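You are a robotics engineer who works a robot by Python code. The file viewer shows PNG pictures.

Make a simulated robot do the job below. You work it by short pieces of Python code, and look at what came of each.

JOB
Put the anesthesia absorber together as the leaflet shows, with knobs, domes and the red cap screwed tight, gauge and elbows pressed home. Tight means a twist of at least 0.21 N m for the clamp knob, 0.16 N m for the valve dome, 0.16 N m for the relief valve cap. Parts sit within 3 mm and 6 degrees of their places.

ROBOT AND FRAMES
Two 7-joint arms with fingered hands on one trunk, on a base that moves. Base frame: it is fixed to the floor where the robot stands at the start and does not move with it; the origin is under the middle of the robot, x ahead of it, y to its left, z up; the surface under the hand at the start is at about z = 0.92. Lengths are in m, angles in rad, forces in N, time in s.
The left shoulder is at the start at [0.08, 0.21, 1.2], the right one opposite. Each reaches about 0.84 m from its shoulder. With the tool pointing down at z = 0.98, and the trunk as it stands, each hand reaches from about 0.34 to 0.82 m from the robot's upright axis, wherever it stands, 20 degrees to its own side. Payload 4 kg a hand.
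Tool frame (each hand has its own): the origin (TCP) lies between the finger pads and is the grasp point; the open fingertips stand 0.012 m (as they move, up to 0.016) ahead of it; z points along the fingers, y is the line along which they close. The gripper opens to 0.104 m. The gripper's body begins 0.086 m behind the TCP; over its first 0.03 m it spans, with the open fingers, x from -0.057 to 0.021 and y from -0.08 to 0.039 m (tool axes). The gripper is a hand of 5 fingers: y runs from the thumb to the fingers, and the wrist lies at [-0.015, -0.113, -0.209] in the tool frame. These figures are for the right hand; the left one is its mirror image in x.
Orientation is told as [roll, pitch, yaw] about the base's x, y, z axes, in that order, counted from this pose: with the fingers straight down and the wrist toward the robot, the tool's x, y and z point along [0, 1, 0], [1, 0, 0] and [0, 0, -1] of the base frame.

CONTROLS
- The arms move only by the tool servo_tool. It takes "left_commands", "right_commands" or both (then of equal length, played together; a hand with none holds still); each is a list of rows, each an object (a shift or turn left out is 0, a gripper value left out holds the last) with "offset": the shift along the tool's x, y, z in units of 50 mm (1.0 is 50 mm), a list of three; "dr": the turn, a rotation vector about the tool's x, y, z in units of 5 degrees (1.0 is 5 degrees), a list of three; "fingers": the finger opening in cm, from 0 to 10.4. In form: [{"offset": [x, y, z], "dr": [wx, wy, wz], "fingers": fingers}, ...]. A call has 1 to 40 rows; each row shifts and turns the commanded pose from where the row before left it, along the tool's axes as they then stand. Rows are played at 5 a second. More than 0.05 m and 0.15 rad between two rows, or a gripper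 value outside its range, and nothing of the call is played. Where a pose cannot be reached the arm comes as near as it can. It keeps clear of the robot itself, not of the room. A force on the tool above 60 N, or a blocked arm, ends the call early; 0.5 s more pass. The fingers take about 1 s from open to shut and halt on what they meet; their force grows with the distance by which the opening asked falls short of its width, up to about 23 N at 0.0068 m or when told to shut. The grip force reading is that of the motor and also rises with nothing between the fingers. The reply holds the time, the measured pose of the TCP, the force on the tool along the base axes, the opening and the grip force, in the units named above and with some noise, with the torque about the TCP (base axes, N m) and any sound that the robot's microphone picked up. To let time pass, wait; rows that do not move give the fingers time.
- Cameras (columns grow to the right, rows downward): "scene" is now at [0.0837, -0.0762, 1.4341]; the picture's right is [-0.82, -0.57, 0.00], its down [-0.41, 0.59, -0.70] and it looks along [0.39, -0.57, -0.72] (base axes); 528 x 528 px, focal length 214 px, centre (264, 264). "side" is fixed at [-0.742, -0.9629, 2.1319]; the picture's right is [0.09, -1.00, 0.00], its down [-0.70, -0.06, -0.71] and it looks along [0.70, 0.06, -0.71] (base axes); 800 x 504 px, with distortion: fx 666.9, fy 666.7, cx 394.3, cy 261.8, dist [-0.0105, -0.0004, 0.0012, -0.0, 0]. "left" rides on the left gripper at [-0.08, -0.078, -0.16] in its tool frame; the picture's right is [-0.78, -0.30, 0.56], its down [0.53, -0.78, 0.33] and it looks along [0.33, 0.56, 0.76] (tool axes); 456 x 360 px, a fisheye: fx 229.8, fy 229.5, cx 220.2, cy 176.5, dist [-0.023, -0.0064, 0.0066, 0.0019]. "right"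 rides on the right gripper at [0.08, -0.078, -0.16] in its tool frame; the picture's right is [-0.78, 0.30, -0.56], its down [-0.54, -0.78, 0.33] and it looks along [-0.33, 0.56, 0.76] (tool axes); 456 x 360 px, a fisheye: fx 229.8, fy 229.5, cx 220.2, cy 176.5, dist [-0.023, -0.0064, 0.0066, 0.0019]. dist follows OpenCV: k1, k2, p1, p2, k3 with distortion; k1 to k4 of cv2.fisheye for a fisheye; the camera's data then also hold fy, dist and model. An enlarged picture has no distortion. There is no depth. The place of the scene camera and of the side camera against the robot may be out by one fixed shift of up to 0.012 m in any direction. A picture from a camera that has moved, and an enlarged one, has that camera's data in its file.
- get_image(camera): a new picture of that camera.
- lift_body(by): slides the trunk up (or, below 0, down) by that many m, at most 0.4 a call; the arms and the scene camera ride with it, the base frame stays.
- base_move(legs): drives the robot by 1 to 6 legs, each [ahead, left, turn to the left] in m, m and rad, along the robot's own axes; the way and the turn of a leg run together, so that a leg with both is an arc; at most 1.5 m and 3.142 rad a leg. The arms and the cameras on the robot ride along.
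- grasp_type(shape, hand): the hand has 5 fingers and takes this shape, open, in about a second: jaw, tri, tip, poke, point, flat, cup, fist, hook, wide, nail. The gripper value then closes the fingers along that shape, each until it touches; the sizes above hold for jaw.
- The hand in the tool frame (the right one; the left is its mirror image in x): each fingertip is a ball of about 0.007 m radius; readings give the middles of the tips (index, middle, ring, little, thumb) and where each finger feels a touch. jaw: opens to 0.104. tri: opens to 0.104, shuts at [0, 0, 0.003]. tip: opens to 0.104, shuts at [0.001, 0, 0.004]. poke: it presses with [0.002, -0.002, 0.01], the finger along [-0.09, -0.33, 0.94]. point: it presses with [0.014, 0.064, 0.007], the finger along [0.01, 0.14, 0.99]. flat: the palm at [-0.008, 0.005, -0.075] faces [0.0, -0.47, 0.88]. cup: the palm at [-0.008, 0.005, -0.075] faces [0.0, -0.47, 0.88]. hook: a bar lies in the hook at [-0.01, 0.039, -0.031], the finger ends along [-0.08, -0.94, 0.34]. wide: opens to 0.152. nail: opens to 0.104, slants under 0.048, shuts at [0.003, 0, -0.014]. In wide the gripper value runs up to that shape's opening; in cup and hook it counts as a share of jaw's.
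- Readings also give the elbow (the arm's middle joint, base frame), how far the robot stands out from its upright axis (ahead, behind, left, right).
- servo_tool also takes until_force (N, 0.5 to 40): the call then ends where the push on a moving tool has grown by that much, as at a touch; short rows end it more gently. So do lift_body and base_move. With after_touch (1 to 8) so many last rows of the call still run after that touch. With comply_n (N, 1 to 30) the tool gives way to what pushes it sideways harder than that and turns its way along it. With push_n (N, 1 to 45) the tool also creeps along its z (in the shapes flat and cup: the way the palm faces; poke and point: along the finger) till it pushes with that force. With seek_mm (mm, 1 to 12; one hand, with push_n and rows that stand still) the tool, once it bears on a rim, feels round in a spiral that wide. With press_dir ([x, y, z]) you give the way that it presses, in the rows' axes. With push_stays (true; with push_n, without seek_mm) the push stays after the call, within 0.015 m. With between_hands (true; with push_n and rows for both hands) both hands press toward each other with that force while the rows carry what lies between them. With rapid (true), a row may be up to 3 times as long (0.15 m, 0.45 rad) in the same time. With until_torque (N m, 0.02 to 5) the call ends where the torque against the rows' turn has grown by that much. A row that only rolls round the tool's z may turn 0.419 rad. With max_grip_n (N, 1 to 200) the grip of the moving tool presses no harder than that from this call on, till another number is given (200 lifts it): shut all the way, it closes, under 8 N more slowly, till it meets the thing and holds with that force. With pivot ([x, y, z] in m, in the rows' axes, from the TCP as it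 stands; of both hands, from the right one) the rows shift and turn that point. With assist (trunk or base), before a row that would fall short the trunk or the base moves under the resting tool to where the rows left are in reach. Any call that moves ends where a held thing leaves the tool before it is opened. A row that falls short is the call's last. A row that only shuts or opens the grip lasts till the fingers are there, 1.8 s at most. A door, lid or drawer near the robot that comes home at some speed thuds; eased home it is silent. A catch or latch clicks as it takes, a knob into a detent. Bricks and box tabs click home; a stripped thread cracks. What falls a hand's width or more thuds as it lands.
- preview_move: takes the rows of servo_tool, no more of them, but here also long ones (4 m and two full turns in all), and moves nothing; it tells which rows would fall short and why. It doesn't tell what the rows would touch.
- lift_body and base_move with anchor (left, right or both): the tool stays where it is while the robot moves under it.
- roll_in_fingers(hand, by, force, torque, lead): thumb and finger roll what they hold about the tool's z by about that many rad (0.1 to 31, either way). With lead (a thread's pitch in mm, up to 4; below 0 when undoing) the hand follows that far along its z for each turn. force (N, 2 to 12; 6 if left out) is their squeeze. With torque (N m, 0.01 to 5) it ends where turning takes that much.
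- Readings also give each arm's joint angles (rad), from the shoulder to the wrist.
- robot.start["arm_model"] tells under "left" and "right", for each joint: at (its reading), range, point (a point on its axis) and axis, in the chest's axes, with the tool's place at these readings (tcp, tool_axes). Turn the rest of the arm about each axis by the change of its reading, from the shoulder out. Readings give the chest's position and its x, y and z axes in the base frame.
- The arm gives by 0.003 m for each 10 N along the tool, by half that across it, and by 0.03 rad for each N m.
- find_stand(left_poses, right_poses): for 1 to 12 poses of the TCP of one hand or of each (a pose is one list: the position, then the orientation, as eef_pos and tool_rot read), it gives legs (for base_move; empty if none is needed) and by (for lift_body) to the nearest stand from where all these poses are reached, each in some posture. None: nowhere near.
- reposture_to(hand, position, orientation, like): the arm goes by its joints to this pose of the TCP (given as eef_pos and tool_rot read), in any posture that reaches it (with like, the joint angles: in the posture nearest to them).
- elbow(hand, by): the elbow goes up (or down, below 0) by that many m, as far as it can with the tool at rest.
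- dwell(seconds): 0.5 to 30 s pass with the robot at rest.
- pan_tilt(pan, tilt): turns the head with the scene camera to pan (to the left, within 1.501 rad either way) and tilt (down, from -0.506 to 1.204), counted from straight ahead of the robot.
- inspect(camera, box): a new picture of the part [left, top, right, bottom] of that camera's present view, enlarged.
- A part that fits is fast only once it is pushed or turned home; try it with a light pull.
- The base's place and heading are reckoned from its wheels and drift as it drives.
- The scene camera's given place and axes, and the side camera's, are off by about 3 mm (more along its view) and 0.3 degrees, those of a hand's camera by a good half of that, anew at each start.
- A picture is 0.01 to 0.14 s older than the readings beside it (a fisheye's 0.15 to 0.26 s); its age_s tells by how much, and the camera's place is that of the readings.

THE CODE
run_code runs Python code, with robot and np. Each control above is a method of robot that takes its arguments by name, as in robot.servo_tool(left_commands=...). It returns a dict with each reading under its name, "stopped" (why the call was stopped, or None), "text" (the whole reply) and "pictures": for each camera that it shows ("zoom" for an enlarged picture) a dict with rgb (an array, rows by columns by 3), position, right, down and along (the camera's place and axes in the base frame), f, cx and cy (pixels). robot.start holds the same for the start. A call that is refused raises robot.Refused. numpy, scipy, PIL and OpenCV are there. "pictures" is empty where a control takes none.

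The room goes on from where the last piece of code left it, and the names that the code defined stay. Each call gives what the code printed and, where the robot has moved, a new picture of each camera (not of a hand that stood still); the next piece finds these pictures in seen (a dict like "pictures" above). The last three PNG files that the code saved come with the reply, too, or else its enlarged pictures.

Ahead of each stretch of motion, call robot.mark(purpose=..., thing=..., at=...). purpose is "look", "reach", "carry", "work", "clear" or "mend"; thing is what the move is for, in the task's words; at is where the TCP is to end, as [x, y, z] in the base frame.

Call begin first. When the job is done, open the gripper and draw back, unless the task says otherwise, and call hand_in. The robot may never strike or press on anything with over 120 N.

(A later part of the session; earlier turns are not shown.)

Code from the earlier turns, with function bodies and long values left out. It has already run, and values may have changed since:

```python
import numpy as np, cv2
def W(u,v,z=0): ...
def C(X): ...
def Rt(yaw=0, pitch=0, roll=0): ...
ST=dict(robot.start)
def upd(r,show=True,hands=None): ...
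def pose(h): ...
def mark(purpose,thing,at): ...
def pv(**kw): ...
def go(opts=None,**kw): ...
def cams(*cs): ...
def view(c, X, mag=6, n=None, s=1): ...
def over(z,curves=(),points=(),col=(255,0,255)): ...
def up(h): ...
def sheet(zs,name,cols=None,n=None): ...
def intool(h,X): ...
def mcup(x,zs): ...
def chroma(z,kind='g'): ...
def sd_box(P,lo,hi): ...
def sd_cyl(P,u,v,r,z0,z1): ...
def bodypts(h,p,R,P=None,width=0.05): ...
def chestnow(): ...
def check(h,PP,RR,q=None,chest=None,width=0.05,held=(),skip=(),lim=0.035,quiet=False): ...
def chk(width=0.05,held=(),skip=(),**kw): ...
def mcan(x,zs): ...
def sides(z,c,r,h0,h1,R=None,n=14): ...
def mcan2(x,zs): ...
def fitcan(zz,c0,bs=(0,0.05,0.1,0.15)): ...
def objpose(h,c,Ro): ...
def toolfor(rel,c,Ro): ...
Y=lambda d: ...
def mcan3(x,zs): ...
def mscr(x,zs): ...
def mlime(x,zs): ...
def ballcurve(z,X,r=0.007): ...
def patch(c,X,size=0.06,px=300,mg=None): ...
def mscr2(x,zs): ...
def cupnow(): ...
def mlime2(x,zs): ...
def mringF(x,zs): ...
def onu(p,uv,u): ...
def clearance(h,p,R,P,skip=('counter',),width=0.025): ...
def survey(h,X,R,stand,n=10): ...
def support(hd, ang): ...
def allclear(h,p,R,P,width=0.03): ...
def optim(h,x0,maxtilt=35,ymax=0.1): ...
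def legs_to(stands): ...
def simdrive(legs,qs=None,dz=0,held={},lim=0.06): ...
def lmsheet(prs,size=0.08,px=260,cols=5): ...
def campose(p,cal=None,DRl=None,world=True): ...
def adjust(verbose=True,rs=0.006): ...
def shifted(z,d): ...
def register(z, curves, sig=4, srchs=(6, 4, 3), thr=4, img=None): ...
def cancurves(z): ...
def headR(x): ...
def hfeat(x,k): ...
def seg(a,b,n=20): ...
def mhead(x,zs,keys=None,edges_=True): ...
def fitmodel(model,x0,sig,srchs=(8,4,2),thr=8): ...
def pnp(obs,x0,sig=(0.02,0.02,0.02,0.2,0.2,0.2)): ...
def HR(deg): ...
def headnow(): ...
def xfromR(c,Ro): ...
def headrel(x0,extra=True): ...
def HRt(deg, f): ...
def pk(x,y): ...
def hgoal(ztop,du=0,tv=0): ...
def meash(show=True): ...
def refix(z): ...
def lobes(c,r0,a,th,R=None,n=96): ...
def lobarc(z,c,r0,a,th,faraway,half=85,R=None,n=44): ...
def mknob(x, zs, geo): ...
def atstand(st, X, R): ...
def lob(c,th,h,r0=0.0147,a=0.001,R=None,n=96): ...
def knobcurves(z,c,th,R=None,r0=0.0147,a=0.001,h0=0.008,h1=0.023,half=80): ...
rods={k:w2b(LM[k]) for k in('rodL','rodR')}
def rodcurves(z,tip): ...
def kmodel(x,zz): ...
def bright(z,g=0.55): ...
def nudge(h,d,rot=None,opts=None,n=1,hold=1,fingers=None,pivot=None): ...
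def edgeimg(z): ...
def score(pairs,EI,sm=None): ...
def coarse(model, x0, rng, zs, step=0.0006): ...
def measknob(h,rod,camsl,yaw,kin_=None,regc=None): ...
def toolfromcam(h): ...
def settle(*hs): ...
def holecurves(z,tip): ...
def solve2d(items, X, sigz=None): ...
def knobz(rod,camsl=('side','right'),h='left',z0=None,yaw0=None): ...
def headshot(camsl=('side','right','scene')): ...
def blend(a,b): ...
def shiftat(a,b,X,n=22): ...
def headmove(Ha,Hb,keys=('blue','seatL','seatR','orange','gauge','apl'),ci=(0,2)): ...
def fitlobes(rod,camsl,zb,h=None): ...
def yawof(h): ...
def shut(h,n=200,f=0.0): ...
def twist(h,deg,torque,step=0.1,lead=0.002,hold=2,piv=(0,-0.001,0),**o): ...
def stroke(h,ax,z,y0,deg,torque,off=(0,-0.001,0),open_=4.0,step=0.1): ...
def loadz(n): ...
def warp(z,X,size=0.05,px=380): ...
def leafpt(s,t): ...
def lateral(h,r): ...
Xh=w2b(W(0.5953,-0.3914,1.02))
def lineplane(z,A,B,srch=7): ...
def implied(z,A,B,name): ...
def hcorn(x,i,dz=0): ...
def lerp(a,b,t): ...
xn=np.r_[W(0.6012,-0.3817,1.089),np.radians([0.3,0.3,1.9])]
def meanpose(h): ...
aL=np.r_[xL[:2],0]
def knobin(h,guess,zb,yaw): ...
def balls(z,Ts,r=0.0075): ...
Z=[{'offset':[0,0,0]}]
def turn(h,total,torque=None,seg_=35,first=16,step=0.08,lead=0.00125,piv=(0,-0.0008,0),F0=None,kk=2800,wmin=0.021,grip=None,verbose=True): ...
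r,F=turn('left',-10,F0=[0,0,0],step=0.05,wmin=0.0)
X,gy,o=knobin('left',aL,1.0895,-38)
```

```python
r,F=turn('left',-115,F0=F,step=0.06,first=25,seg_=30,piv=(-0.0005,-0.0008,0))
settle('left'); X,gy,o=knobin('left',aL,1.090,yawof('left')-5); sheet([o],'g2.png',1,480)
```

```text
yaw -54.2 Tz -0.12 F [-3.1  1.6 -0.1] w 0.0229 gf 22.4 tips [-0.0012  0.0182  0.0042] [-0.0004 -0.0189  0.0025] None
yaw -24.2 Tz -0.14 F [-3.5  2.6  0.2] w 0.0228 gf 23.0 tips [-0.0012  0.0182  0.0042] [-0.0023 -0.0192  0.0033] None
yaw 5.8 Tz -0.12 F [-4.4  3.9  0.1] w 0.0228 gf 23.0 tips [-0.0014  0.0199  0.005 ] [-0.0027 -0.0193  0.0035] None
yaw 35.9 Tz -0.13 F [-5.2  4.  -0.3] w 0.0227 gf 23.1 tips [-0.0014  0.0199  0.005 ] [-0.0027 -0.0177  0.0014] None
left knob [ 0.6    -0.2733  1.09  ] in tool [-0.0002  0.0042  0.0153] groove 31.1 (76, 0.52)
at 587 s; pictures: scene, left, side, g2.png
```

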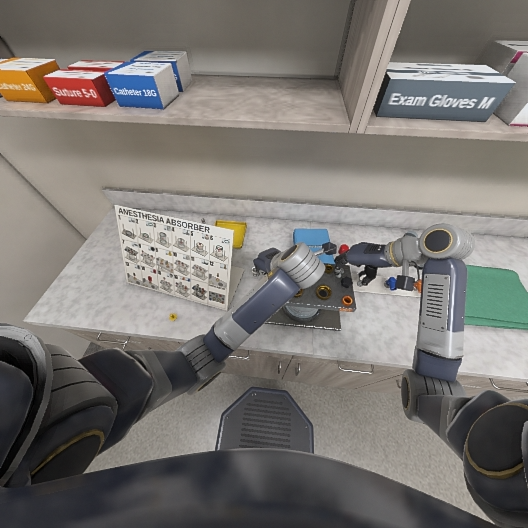

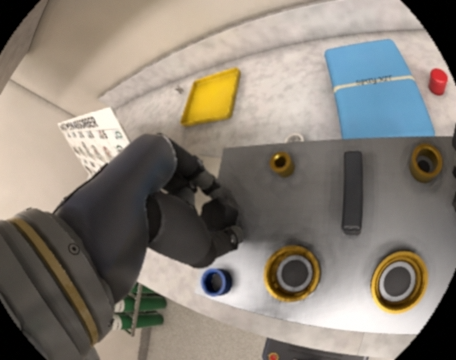

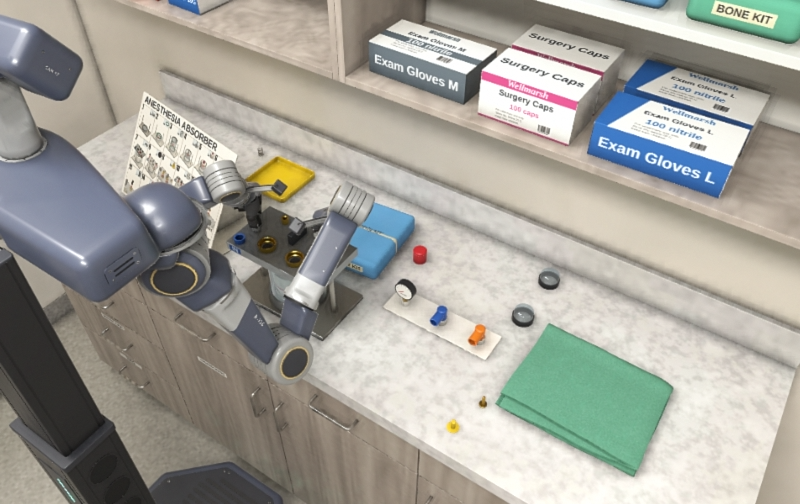

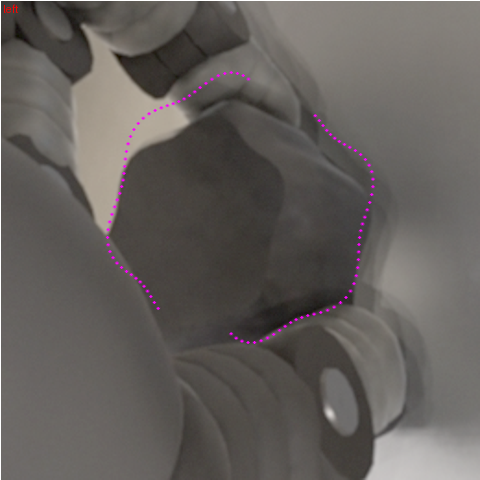

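```python
r=robot.servo_tool(left_commands=[{'fingers':4.0}]); upd(r,show=False)
upd(robot.grasp_type(shape='tip',hand='right'),show=False); settle()
xR2,oR=fitlobes(rods['rodR'],('right','scene'),1.0885)
aR=np.r_[xR2[:2],0]; gyR=np.degrees(xR2[3])+60
Rg=Rt(gyR+2); pg=aR+up(1.1055)-Rg@np.array([0,-0.001,0])
mark('mend','clamp knob',pg)
go(right=[(pg+up(0.02),Rg),(pg,Rg)],fingers=4.0,v=0.015,rad=0.01,hold=3); settle('right')
X,gy,o=knobin('right',aR,1.088,gyR); sheet(oR+[o],'g2.png',3,480); print(ST['right_fingertips'])
```

```text
knob [ 0.6024 -0.4893  1.0898] groove yaw -24.7 [(133, -25), (132, -23), (132, -19), (128, -16), (113, -29)]
t=596.1 stopped=None
 right uvz=[ 0.6041 -0.49    1.1057] rpy=[ 0.4 -0.1 37.4] w=0.0407 gf=0.0 F=[0.0, 0.1, 0.7] T=[-0.01, 0.01, -0.02] q=[ 0.72  0.3  -0.58  1.9   0.57 -1.6  -0.54] el=[ 0.276 -0.575  1.141]
 | left_mean force: [-0.02, -0.18, -0.13]
 | right_mean force: [0.21, -0.11, 0.3]
 | right joints allow a turn about the tool's z of: [1.745, -3.142]
   right err uvz mm [ 0.9 -1.2  0.2] deg [0.35 0.2  0.04]
right knob [ 0.6041 -0.4893  1.088 ] in tool [0.0011 0.0007 0.0166] groove 37.3 (87, 0.47)
[[0.0001, 0.0269, 0.0039], [-0.0089, -0.0033, -0.0471], [-0.0249, -0.0074, -0.0548], [-0.0364, -0.0076, -0.0621], [0.0007, -0.0283, 0.003]]
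at 598 s; pictures: scene, right, left, side, g2.png
```

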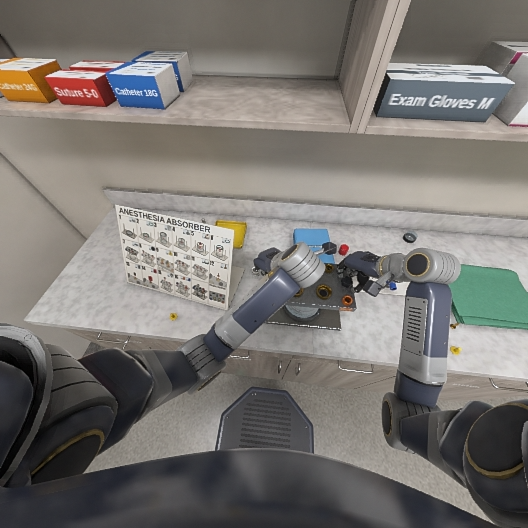

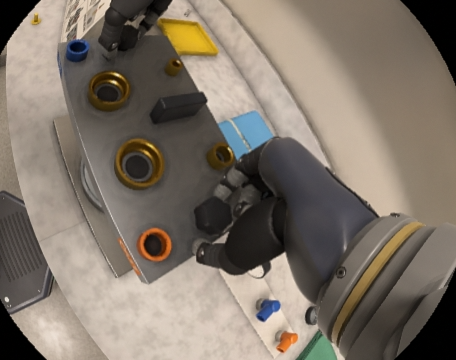

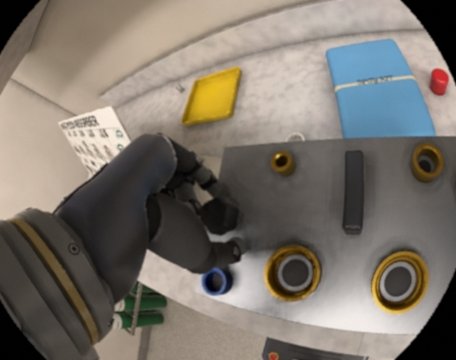

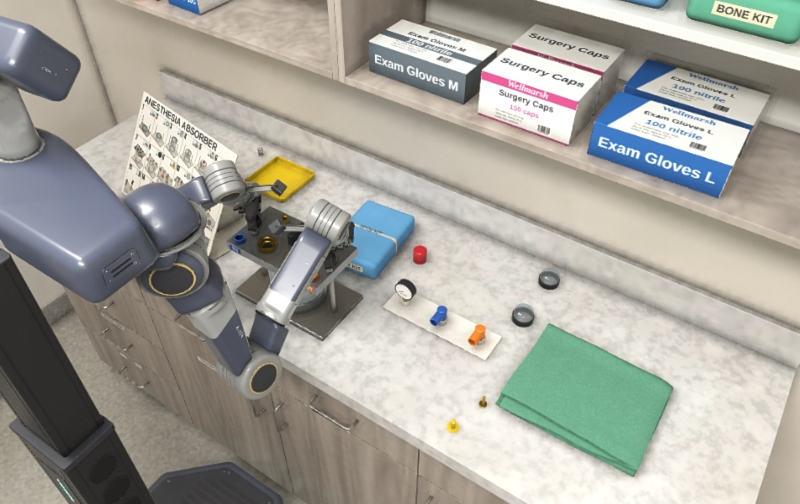

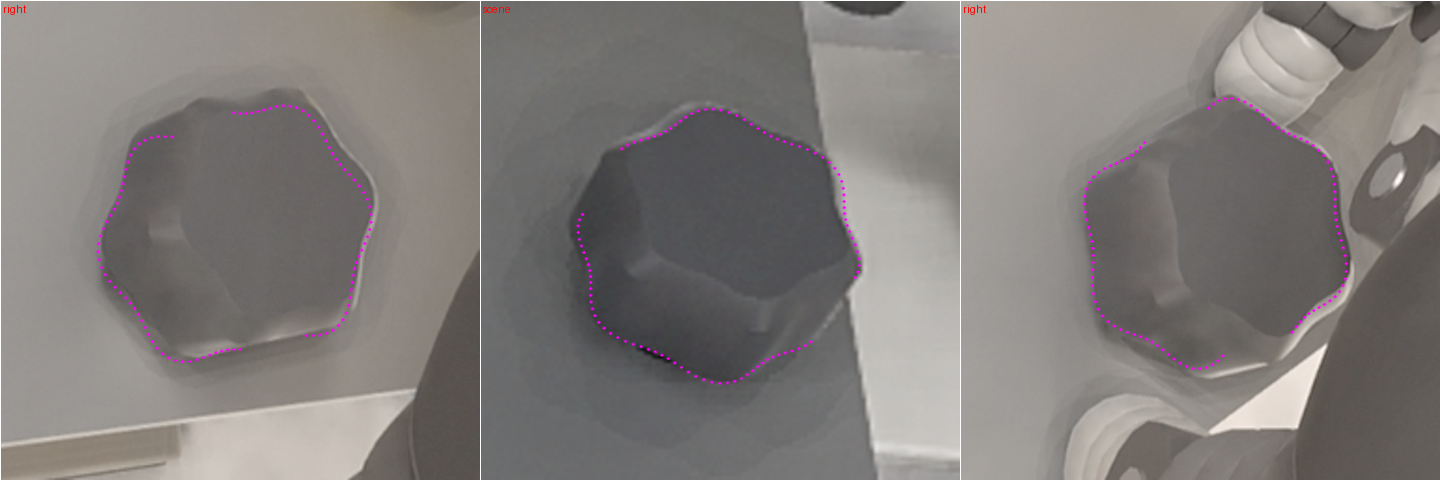

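```python
r=robot.servo_tool(right_commands=[{'offset':[0.012,0.02,0]},{'fingers':0.0}]+Z*4,max_grip_n=200); upd(r,hands=['right']); F=lateral('right',r); print(F,ST['right_fingertips'])
r,F=turn('right',-18,F0=F,step=0.04,first=10,seg_=8,piv=(0.0004,-0.0007,0))
settle('right'); X,gy,o=knobin('right',aR,1.088,yawof('right')-8); sheet([o],'g2.png',1,480)
```

```text
t=603.5 stopped=None
 right uvz=[ 0.6046 -0.4889  1.1042] rpy=[ 0.4 -0.1 37.3] w=0.0238 gf=23.0 F=[1.0, 0.5, 0.0] T=[0.0, -0.01, -0.06] q=[ 0.71  0.29 -0.59  1.9   0.57 -1.59 -0.54] el=[ 0.276 -0.576  1.138]
 | left_mean force: [-0.25, -0.11, -0.29]
 | right_mean force: [-0.25, 0.01, -0.01]
 | right_touch: [[0.0014, 0.0157, 0.0039], -, -, -, [0.0001, -0.0159, 0.0029]]
 | right joints allow a turn about the tool's z of: [1.745, -3.142]
[ 0.0447 -0.2462  0.0101] [[0.0002, 0.0201, 0.0047], [-0.0078, -0.0035, -0.0552], [-0.0248, -0.0069, -0.0628], [-0.0365, -0.0063, -0.0682], [0.0004, -0.021, 0.0025]]
yaw 47.7 Tz 0.07 F [ 1.5 -0.1  0.1] w 0.0235 gf 22.9 tips [0.0004 0.0193 0.0041] [ 0.0004 -0.021   0.0025] None
yaw 55.1 Tz -0.11 F [-0.2 -0.7 -0.1] w 0.0236 gf 22.7 tips [0.0004 0.0193 0.0041] [ 0.0028 -0.0202  0.0028] None
right knob [ 0.6048 -0.4878  1.088 ] in tool [0.0004 0.0004 0.0172] groove 44.1 (72, 0.47)
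at 607 s; pictures: scene, right, side, g2.png
```

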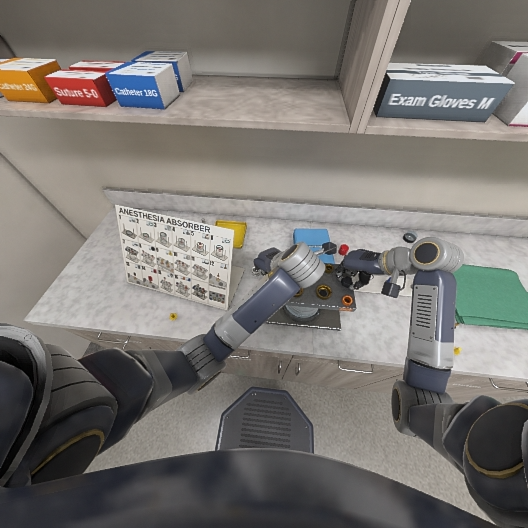

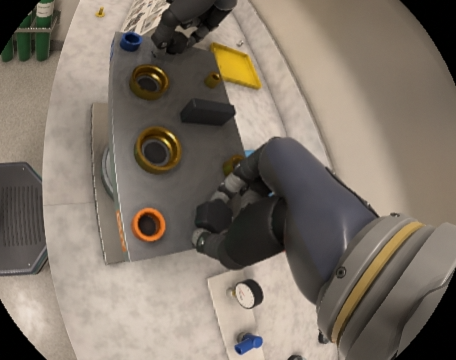

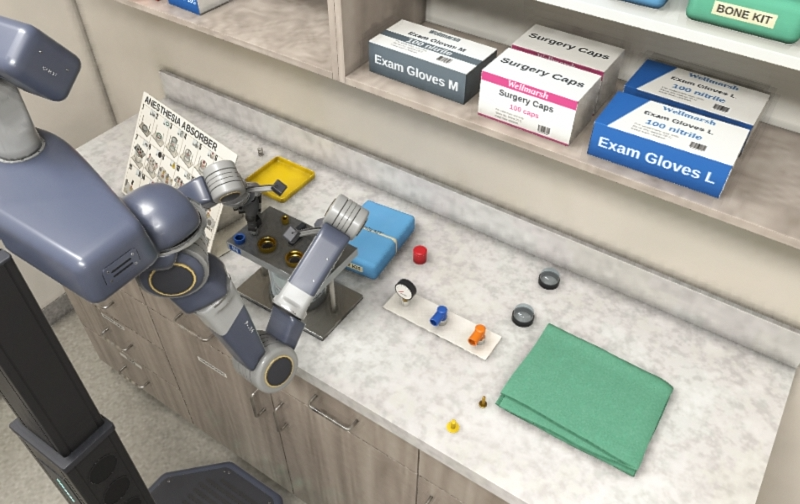

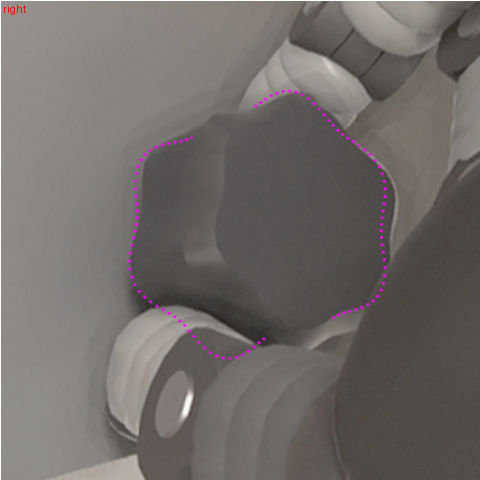

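```python
r,F=turn('right',-14,F0=F,step=0.04,first=14,piv=(0.0004,-0.0003,0))
settle('right'); X,gy,o=knobin('right',aR,1.088,yawof('right')-12); os_=[o]
if yawof('right')-gy<19 and ST['right_gripper_width']>0.021:
    r,F=turn('right',-28,F0=F,step=0.05,first=14,seg_=14,piv=(0.0004,-0.0003,0))
    settle('right'); X,gy,o=knobin('right',aR,1.088,yawof('right')-12); os_.append(o)
sheet(os_,'g2.png',2,480)
```

```text
yaw 68.6 Tz -0.32 F [-0.7 -1.7 -0.1] w 0.0239 gf 22.8 tips [0.0004 0.0193 0.0041] [ 0.0037 -0.0203  0.003 ] None
right knob [ 0.6067 -0.4851  1.088 ] in tool [-0.0007  0.0044  0.0175] groove 61.1 (57, 0.52)
yaw 83.3 Tz -0.27 F [ 4.   0.1 -0.3] w 0.0232 gf 23.0 tips [0.0004 0.0193 0.0041] [-0.0021 -0.0196  0.0027] None
yaw 97.0 Tz -0.18 F [3.2 0.  0.1] w 0.0233 gf 23.7 tips [0.0004 0.0193 0.0041] [-0.0035 -0.02    0.0022] None
right knob [ 0.6044 -0.4875  1.088 ] in tool [-0.0031  0.0017  0.0182] groove 85.4 (76, 0.45)
at 612 s; pictures: scene, right, side, g2.png
```

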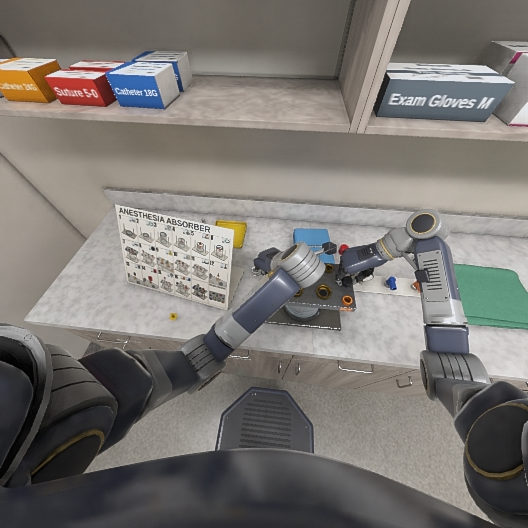

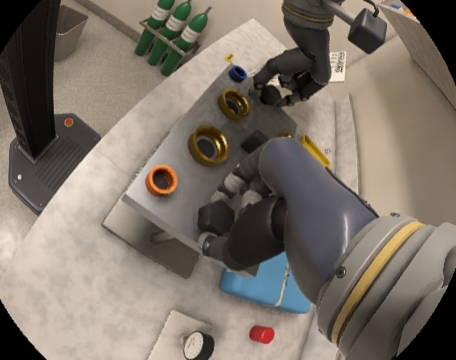

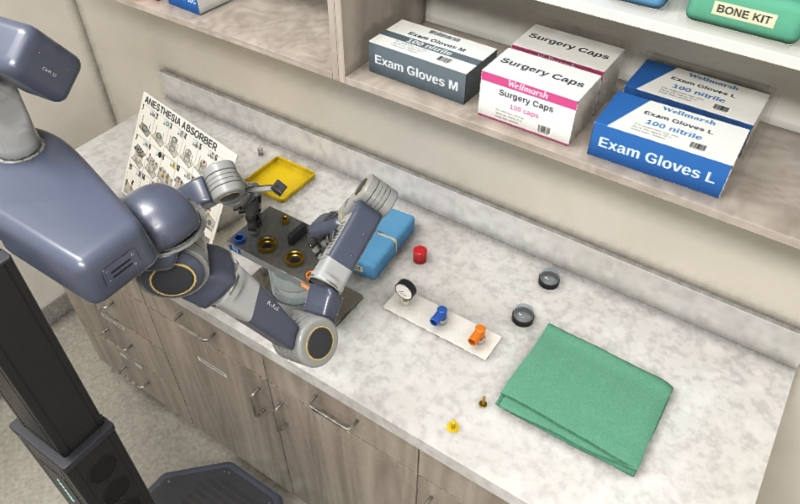

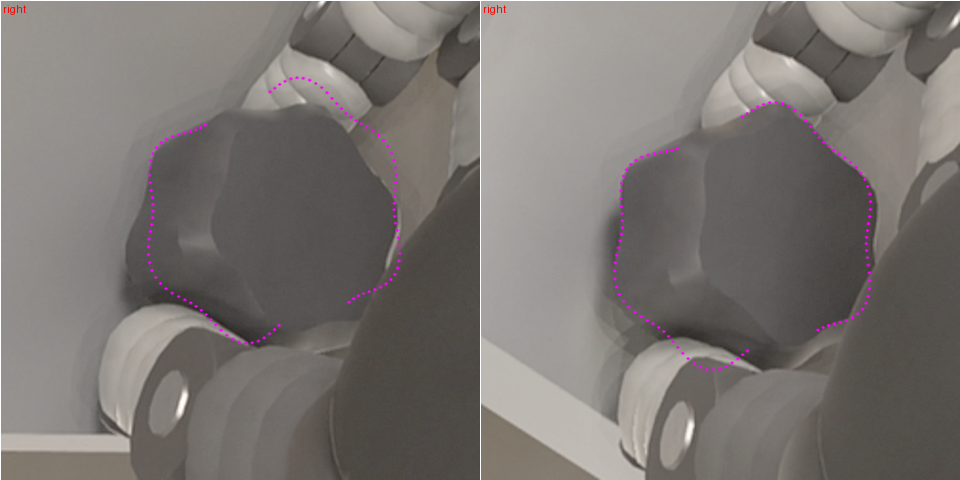

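```python
r=robot.servo_tool(right_commands=[{'fingers':4.0}]); upd(r,show=False); settle()
aL=W(0.5945,-0.2738,0); aR=W(0.6042,-0.4885,0)
RgR=Rt(-33); pgR=aR+up(1.1055)-RgR@np.array([0.0004,-0.0005,0])
RgL=Rt(-29); pgL=aL+up(1.1075)-RgL@np.array([0,-0.001,0])
wR=[(pgR,RgR)]; wL=[(pgL,RgL)]
# the right hand goes the long way round through yaw 30
wR=[((pgR+pose('right')[0])/2,Rt(32)),(pgR,RgR)]
chk(right=wR,left=wL,width=0.04,skip=('head','rodL','rodR','canister'),w=0.14); pv(right=wR,left=wL,w=0.14)
go(right=wR,left=wL,w=0.14,hold=3); settle()
X,gy,o=knobin('right',aR,1.088,-34); X2,gy2,o2=knobin('left',aL,1.090,-29); sheet([o,o2],'g2.png',2,480)
```

```text
right rows 19 ikerr 0.0000 q_end [ 0.44  0.3  -0.78  1.95 -0.32 -1.77  0.85] elbow [ 0.293 -0.56   1.138] q6min -1.89 {}
left rows 19 ikerr 0.0000 q_end [-0.12  0.32 -0.33  1.85  0.15 -1.51 -0.04] elbow [ 0.291 -0.098  1.138] q6min -1.91 {}
19 rows: every row is in reach
left fingertips at the last pose, as now bent (base frame): [[0.396, -0.552, 1.101], [0.388, -0.521, 1.153], [0.4, -0.51, 1.161], [0.41, -0.503, 1.168], [0.367, -0.505, 1.103]]
right fingertips at the last pose, as now bent (base frame): [[0.3, -0.746, 1.101], [0.279, -0.723, 1.153], [0.262, -0.727, 1.162], [0.251, -0.732, 1.168], [0.273, -0.697, 1.102]]
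t=618.6 stopped=None
 right uvz=[ 0.6031 -0.4892  1.1044] rpy=[  0.3  -0.1 -33. ] w=0.0409 gf=0.1 F=[0.3, 0.3, 0.1] T=[-0.03, -0.02, 0.01] q=[ 0.43  0.27 -0.78  1.96 -0.34 -1.75  0.86] el=[ 0.285 -0.559  1.138]
 left uvz=[ 0.5917 -0.2734  1.1068] rpy=[ -0.1   0.7 -28.9] w=0.0396 gf=0.0 F=[-0.5, 0.6, 1.0] T=[0.02, -0.02, -0.02] q=[-0.13  0.3  -0.32  1.86  0.14 -1.51 -0.05] el=[ 0.281 -0.1    1.138]
 | left_mean force: [-0.14, 0.09, 0.19]
 | right_mean force: [-0.03, -0.09, 0.24]
 | left joints allow a turn about the tool's z of: [3.491, -3.491]
 | right joints allow a turn about the tool's z of: [0.349, -4.363]
   right err uvz mm [-1.3 -0.1 -1.1] deg [ 0.26 -0.24 -0.  ]
   left err uvz mm [-3.7  0.9 -0.7] deg [0.26 0.71 0.12]
right knob [ 0.6049 -0.4897  1.088 ] in tool [-0.0008  0.0011  0.0181] groove -30.7 (81, 0.47)
left knob [ 0.594  -0.2741  1.09  ] in tool [0.0011 0.0028 0.016 ] groove -25.6 (81, 0.49)
at 619 s; pictures: scene, right, left, side, g2.png
```

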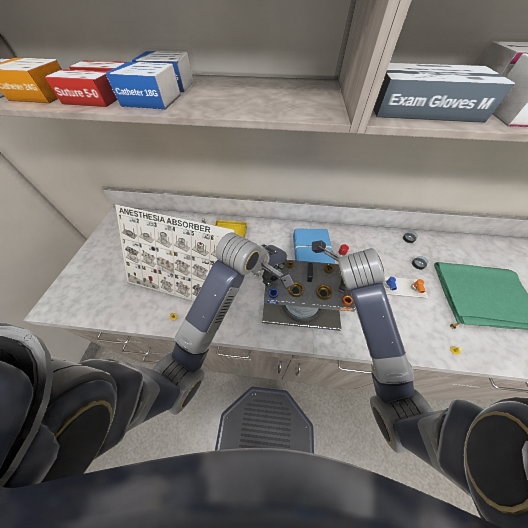

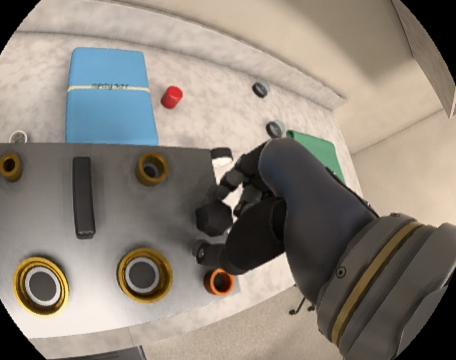

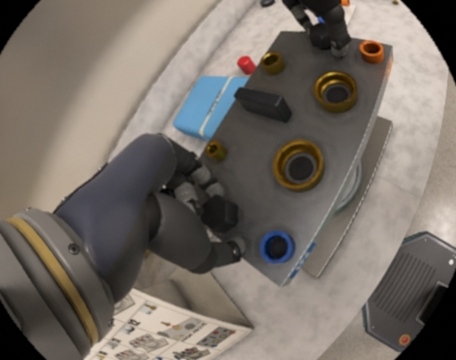

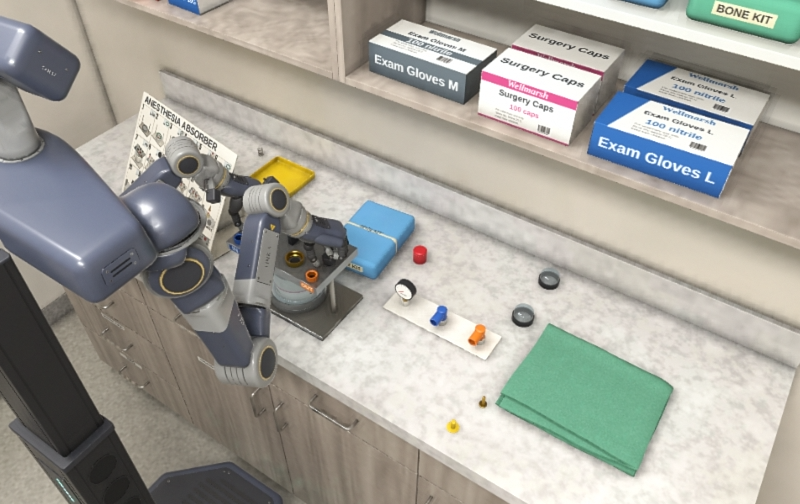

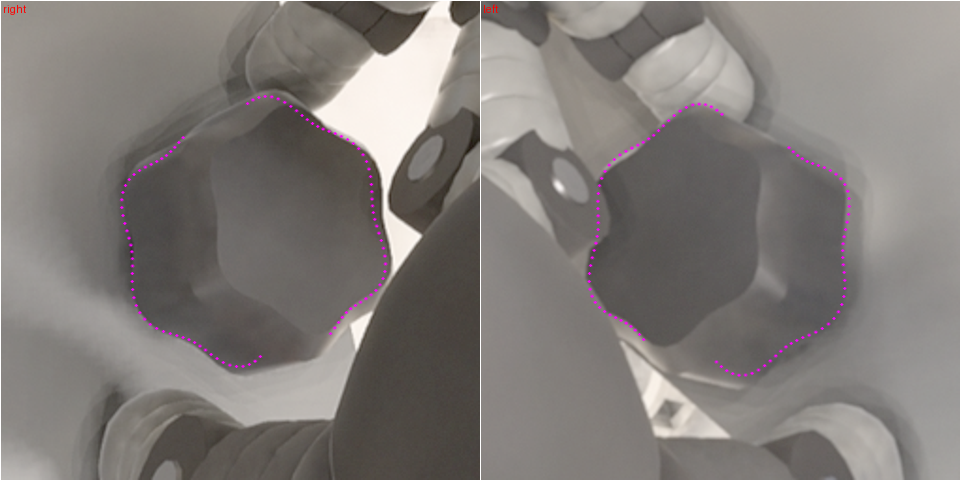

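```python
r=robot.servo_tool(right_commands=[{'offset':[-0.024,0.014,-0.01]},{'fingers':0.0}]+Z*3,max_grip_n=200); upd(r,hands=['right']); F=lateral('right',r); print(F)
r,F=turn('right',-130,F0=F,step=0.06,first=22,seg_=36,piv=(0.0,-0.0003,0))
settle('right'); X,gy,o=knobin('right',aR,1.0885,yawof('right')-6); sheet([o],'g2.png',2,480)
def tiltnow(z=None):
    cams('side','scene'); out=[]
    for c,mg in (('side',4),('scene',4)):
        zb=bright(view(c,Xh+W(0,-0.02,0.04),mg))
        for nm,(i,j) in {'h-front':(0,1),'h-back':(3,2),'h-left':(0,3),'h-right':(1,2)}.items():
            a,b=hcorn(xn,i),hcorn(xn,j)
            try: implied(zb,lerp(a,b,0.04),lerp(a,b,0.96),nm)
            except Exception as e: pass
tiltnow()
```

```text
t=620.5 stopped=None
 right uvz=[ 0.6015 -0.4925  1.106 ] rpy=[  0.1  -0.2 -33.2] w=0.0199 gf=23.5 F=[-6.8, -3.4, 1.1] T=[-0.03, 0.02, -0.08] q=[ 0.44  0.27 -0.78  1.96 -0.34 -1.75  0.85] el=[ 0.285 -0.559  1.137]
 | left_mean force: [0.32, 0.11, 0.31]
 | right_mean force: [-3.1, -1.77, 0.93]
 | right_touch: [[0.0021, 0.0141, 0.0041], -, -, -, [-0.0003, -0.0162, 0.002]]
 | right joints allow a turn about the tool's z of: [0.349, -4.363]
[-3.5651  0.142  -0.9367]
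yaw -11.9 Tz 0.05 F [-18.3  12.5  -1.7] w 0.0052 gf 23.2 tips [0.0031 0.0001 0.001 ] [-0.0038  0.0082 -0.0059] None
right knob [ 0.5989 -0.4891  1.0885] in tool [ 0.0141 -0.0161  0.0192] groove -14.2 (70, 0.51)
side   h-front    n=36 len=368 yaw 1.21  sens 0.67
side   h-back     n=5 len=306 yaw 2.61  sens 0.84
side   h-left     n=21 len=157 yaw 1.62  sens 0.91
side   h-right    n=46 len=180 yaw 1.53  sens 0.66
scene  h-front    n=54 len=345 yaw 1.38  sens 0.49
scene  h-back     n=31 len=167 yaw 1.22  sens 0.76
scene  h-left     n=23 len=137 yaw 1.25  sens 0.08
scene  h-right    n=42 len=152 yaw 1.66  sens -0.39
at 624 s; pictures: scene, right, left, side, g2.png
```

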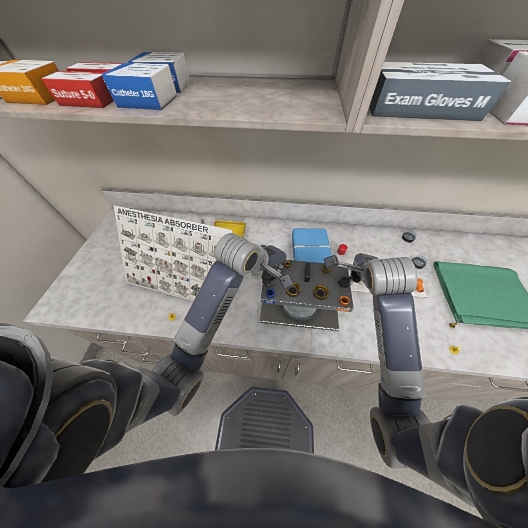

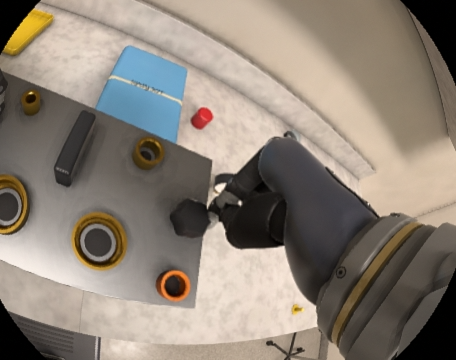

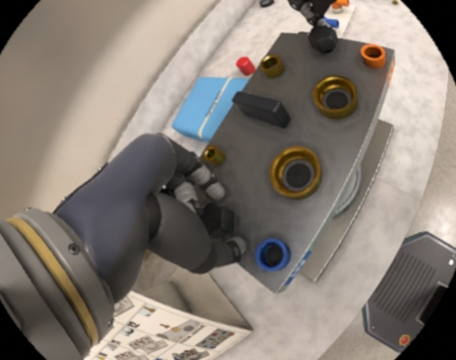

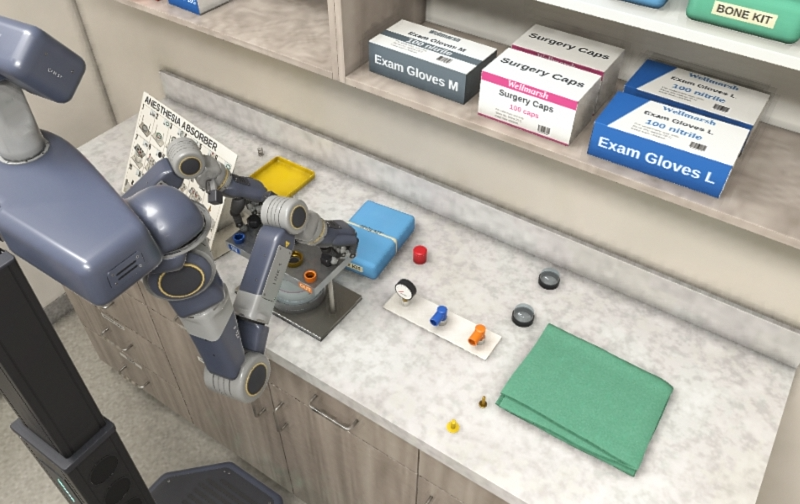

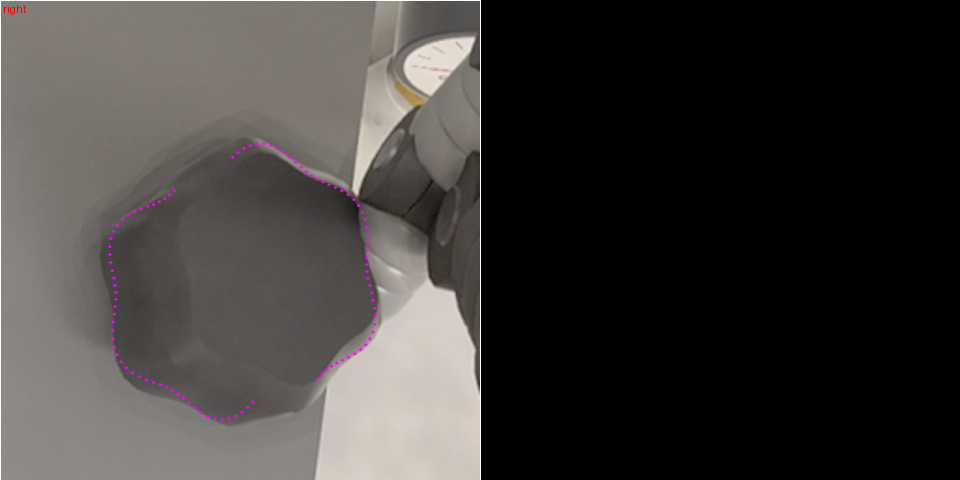

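```python
p,R=pose('right'); d=R@np.array([-18.3,12.5,0]); d/=np.linalg.norm(d)
rows=[{'offset':[float(a) for a in R.T@(d*0.007)/0.05]},{'offset':[float(a) for a in R.T@(d*0.005+up(0.003))/0.05],'fingers':1.2},{'offset':[float(a) for a in R.T@up(0.012)/0.05]},{'offset':[float(a) for a in R.T@up(0.012)/0.05],'fingers':4.2}]+Z*3
mark('mend','clamp knob',p+up(0.027))
r=robot.servo_tool(right_commands=rows); upd(r); settle()
cams()
def findknob(k,camsl,zb):
    zs=[bright(patch(c,np.r_[k[:2],zb+0.014],0.07,480)) for c in camsl]; best=[]
    EI={id(z):edgeimg(z) for z in zs}
    def model(x): return [(z,P) for z in zs for P in knobcurves(z,[x[0],x[1],zb],x[3],half=88,h1=0.0225,r0=0.0145)]
    for th in np.radians([-50,-30,-10]):
        x0=coarse(model,np.r_[k[:2],0,th],(0.007,0.007,0),zs,step=0.001)
        x,q=fitmodel(model,x0,[0.002,0.002,0.001,0.2],srchs=(8,4),thr=4); best.append((score(model(x),EI),tuple(x)))
    x=np.array(max(best)[1]); X=np.r_[x[:2],zb]; print(camsl,'knob',C(X),'groove %.1f'%np.degrees(x[3]),[round(b[0]) for b in best])
    return X,np.degrees(x[3]),[over(z,[P for zz,P in model(x) if zz is z]) for z in zs]
XR,gR,oR=findknob(aR,('right','scene'),1.0885); XL,gL,oL=findknob(aL,('left',),1.090)
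print(intool('left',XL),intool('right',XR))
sheet(oR+oL,'g2.png',3,480)
```

```text
t=624.5 stopped=stopped in row 1 (right hand): the held thing left the tool; the commanded pose is now the measured one
 left uvz=[ 0.591  -0.274   1.1051] rpy=[  0.1   0.6 -28.8] w=0.0395 gf=0.1 F=[0.2, 0.2, -0.1] T=[-0.03, 0.03, 0.02] q=[-0.12  0.3  -0.31  1.86  0.14 -1.51 -0.05] el=[ 0.283 -0.098  1.138]
 right uvz=[ 0.6048 -0.5109  1.1077] rpy=[ -1.   -0.7 -12.5] w=0.0 gf=22.8 F=[-8.8, -10.3, -1.9] T=[0.47, -0.26, 0.21] q=[ 0.6   0.19 -0.72  2.03 -0.13 -1.56  0.36] el=[ 0.257 -0.552  1.135]
 | right_touch: [[0.0079, -0.0134, -0.004], -, -, -, -]
 | right joints allow a turn about the tool's z of: [0.873, -4.014]
('right', 'scene') knob [ 0.601  -0.4866  1.0885] groove -7.4 [124, 110, 145]
('left',) knob [ 0.5927 -0.2738  1.09  ] groove -48.2 [65, 60, 61]
[0.0008 0.0001 0.0155] [ 0.0208 -0.0073  0.0202]
at 625 s; pictures: scene, left, side, g2.png
```

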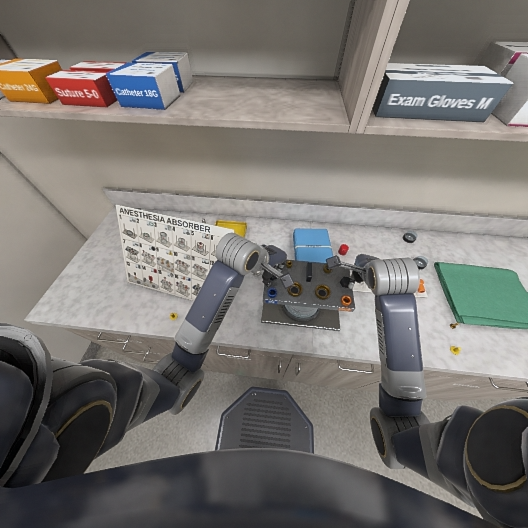

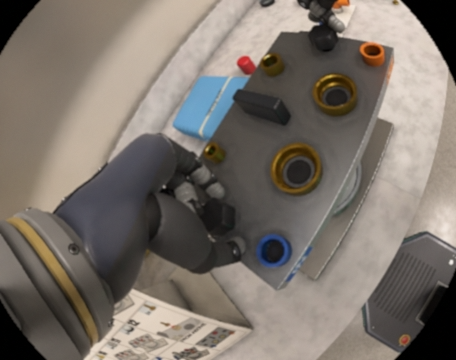

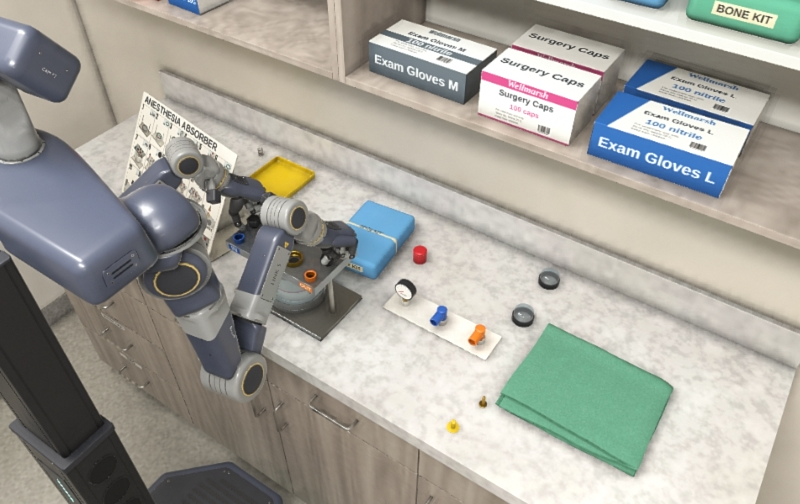

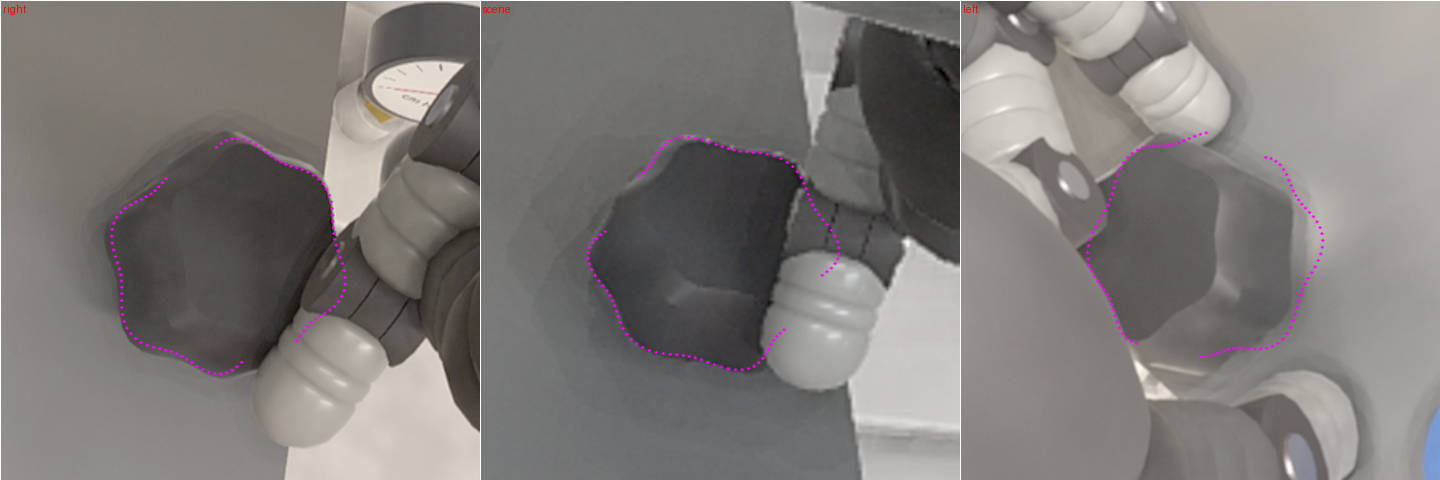

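```python
p,R=pose('right')
rows=[{'offset':[float(a) for a in R.T@W(-0.001,-0.009,0.001)/0.05],'fingers':4.2},{'offset':[float(a) for a in R.T@W(0,-0.003,0.010)/0.05]},{'offset':[float(a) for a in R.T@up(0.016)/0.05]}]+Z*3
r=robot.servo_tool(right_commands=rows); upd(r); settle()
cams()
XR,gR,oR=findknob(XR,('right','scene'),1.0885); 
XL,gL,oL=knobin('left',XL,1.090,-25)
print(intool('left',XL),intool('right',XR),ST['right_fingertips'])
sheet(oR+[oL],'g2.png',3,480)
```

```text
t=626.4 stopped=None
 left uvz=[ 0.5915 -0.2739  1.105 ] rpy=[  0.1   0.6 -28.9] w=0.0395 gf=0.1 F=[-0.4, 0.2, -0.1] T=[-0.04, -0.02, 0.02] q=[-0.13  0.3  -0.32  1.86  0.14 -1.51 -0.04] el=[ 0.281 -0.1    1.14 ]
 right uvz=[ 0.6032 -0.5152  1.133 ] rpy=[ -0.6  -0.5 -12.1] w=0.0411 gf=0.0 F=[0.3, -1.2, -0.2] T=[0.0, 0.01, 0.0] q=[ 0.6   0.26 -0.69  2.07 -0.07 -1.66  0.35] el=[ 0.274 -0.566  1.136]
 | left_mean force: [0.43, 0.4, 0.59]
 | right_mean force: [-0.17, 0.4, 0.2]
 | right joints allow a turn about the tool's z of: [0.698, -4.014]
('right', 'scene') knob [ 0.601  -0.4885  1.0885] groove -8.0 [124, 116, 136]
left knob [ 0.5941 -0.2715  1.09  ] in tool [0.0029 0.0012 0.0165] groove -23.5 (73, 0.59)
[0.0029 0.0012 0.0165] [ 0.0275 -0.0096  0.047 ] [[-0.0003, 0.028, 0.0044], [-0.0086, -0.0041, -0.0465], [-0.0246, -0.007, -0.0551], [-0.0371, -0.0081, -0.0614], [0.0003, -0.0293, 0.004]]
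at 627 s; pictures: scene, right, side, g2.png
```

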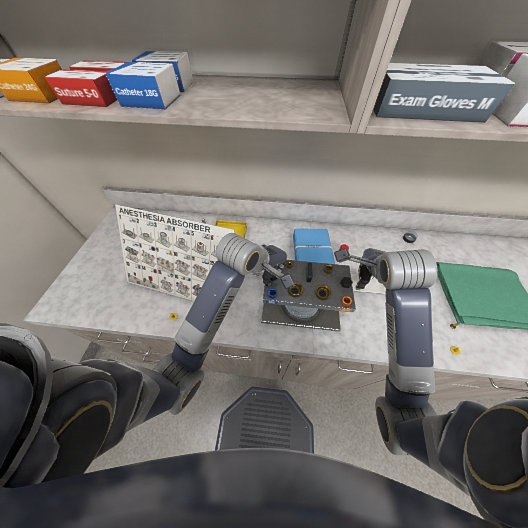

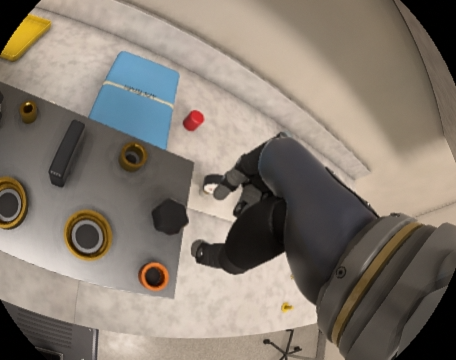

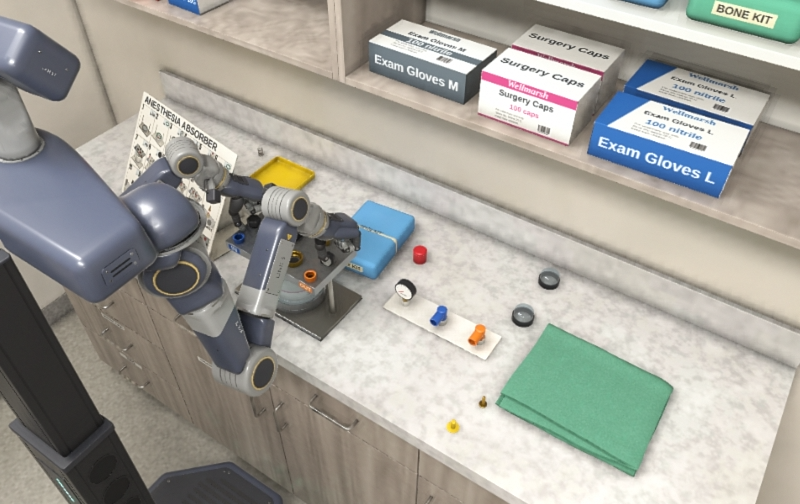

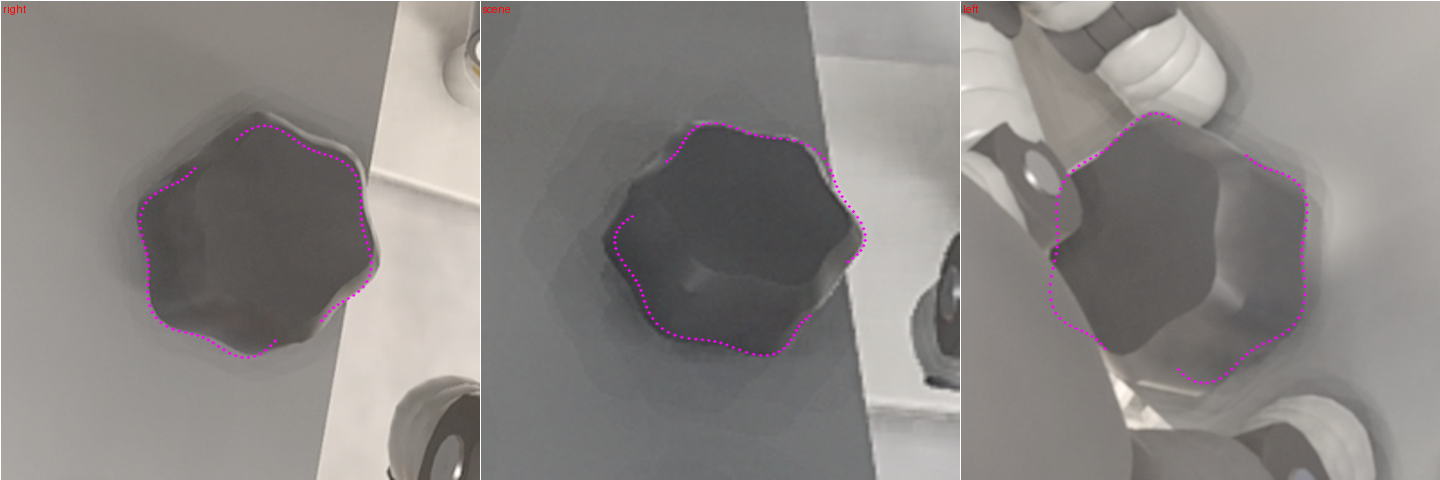

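```python
Rg=Rt(-6); aR=W(0.6012,-0.4878,0); pg=aR+up(1.1055)-Rg@np.array([0.0004,-0.0005,0])
pl_,Rl=pose('left'); Rgl=Rt(-26); pgl=pl_+Rl@np.array([0.002,0.002,-0.002])
mark('mend','clamp knob',pg)
go(right=[(pg+up(0.022),Rg),(pg,Rg)],left=[(pgl,Rgl)],v=0.015,rad=0.012,hold=3); settle()
XR,gR,oR=knobin('right',aR,1.0885,-8); XL,gL,oL=knobin('left',XL,1.090,-25); sheet([oR,oL],'g2.png',2,480)
```

```text
t=628.8 stopped=None
 right uvz=[ 0.6013 -0.4874  1.1038] rpy=[-0.1 -0.1 -6. ] w=0.0411 gf=0.1 F=[-0.4, -0.4, -1.1] T=[0.0, 0.02, 0.05] q=[ 0.58  0.17 -0.72  2.03 -0.08 -1.54  0.29] el=[ 0.253 -0.55   1.13 ]
 left uvz=[ 0.594  -0.2741  1.1059] rpy=[ -0.2   0.3 -26.2] w=0.0396 gf=0.1 F=[0.3, -0.3, 0.3] T=[0.02, -0.01, -0.03] q=[-0.14  0.3  -0.32  1.86  0.11 -1.5   0.  ] el=[ 0.283 -0.099  1.136]
 | left_mean force: [-0.5, -0.13, -0.18]
 | right_mean force: [-0.01, 0.0, 0.21]
 | left joints allow a turn about the tool's z of: [3.491, -3.316]
 | right joints allow a turn about the tool's z of: [0.873, -4.014]
   right err uvz mm [-0.4  0.8 -1.7] deg [-0.07 -0.11 -0.02]
   left err uvz mm [-0.4 -1.3 -2.6] deg [-0.03  0.33 -0.24]
right knob [ 0.6031 -0.4885  1.0885] in tool [-0.0006  0.0019  0.0156] groove -7.8 (81, 0.6)
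left knob [ 0.5956 -0.2724  1.09  ] in tool [0.0015 0.0001 0.0181] groove -23.3 (76, 0.62)
at 630 s; pictures: scene, right, side, g2.png
```

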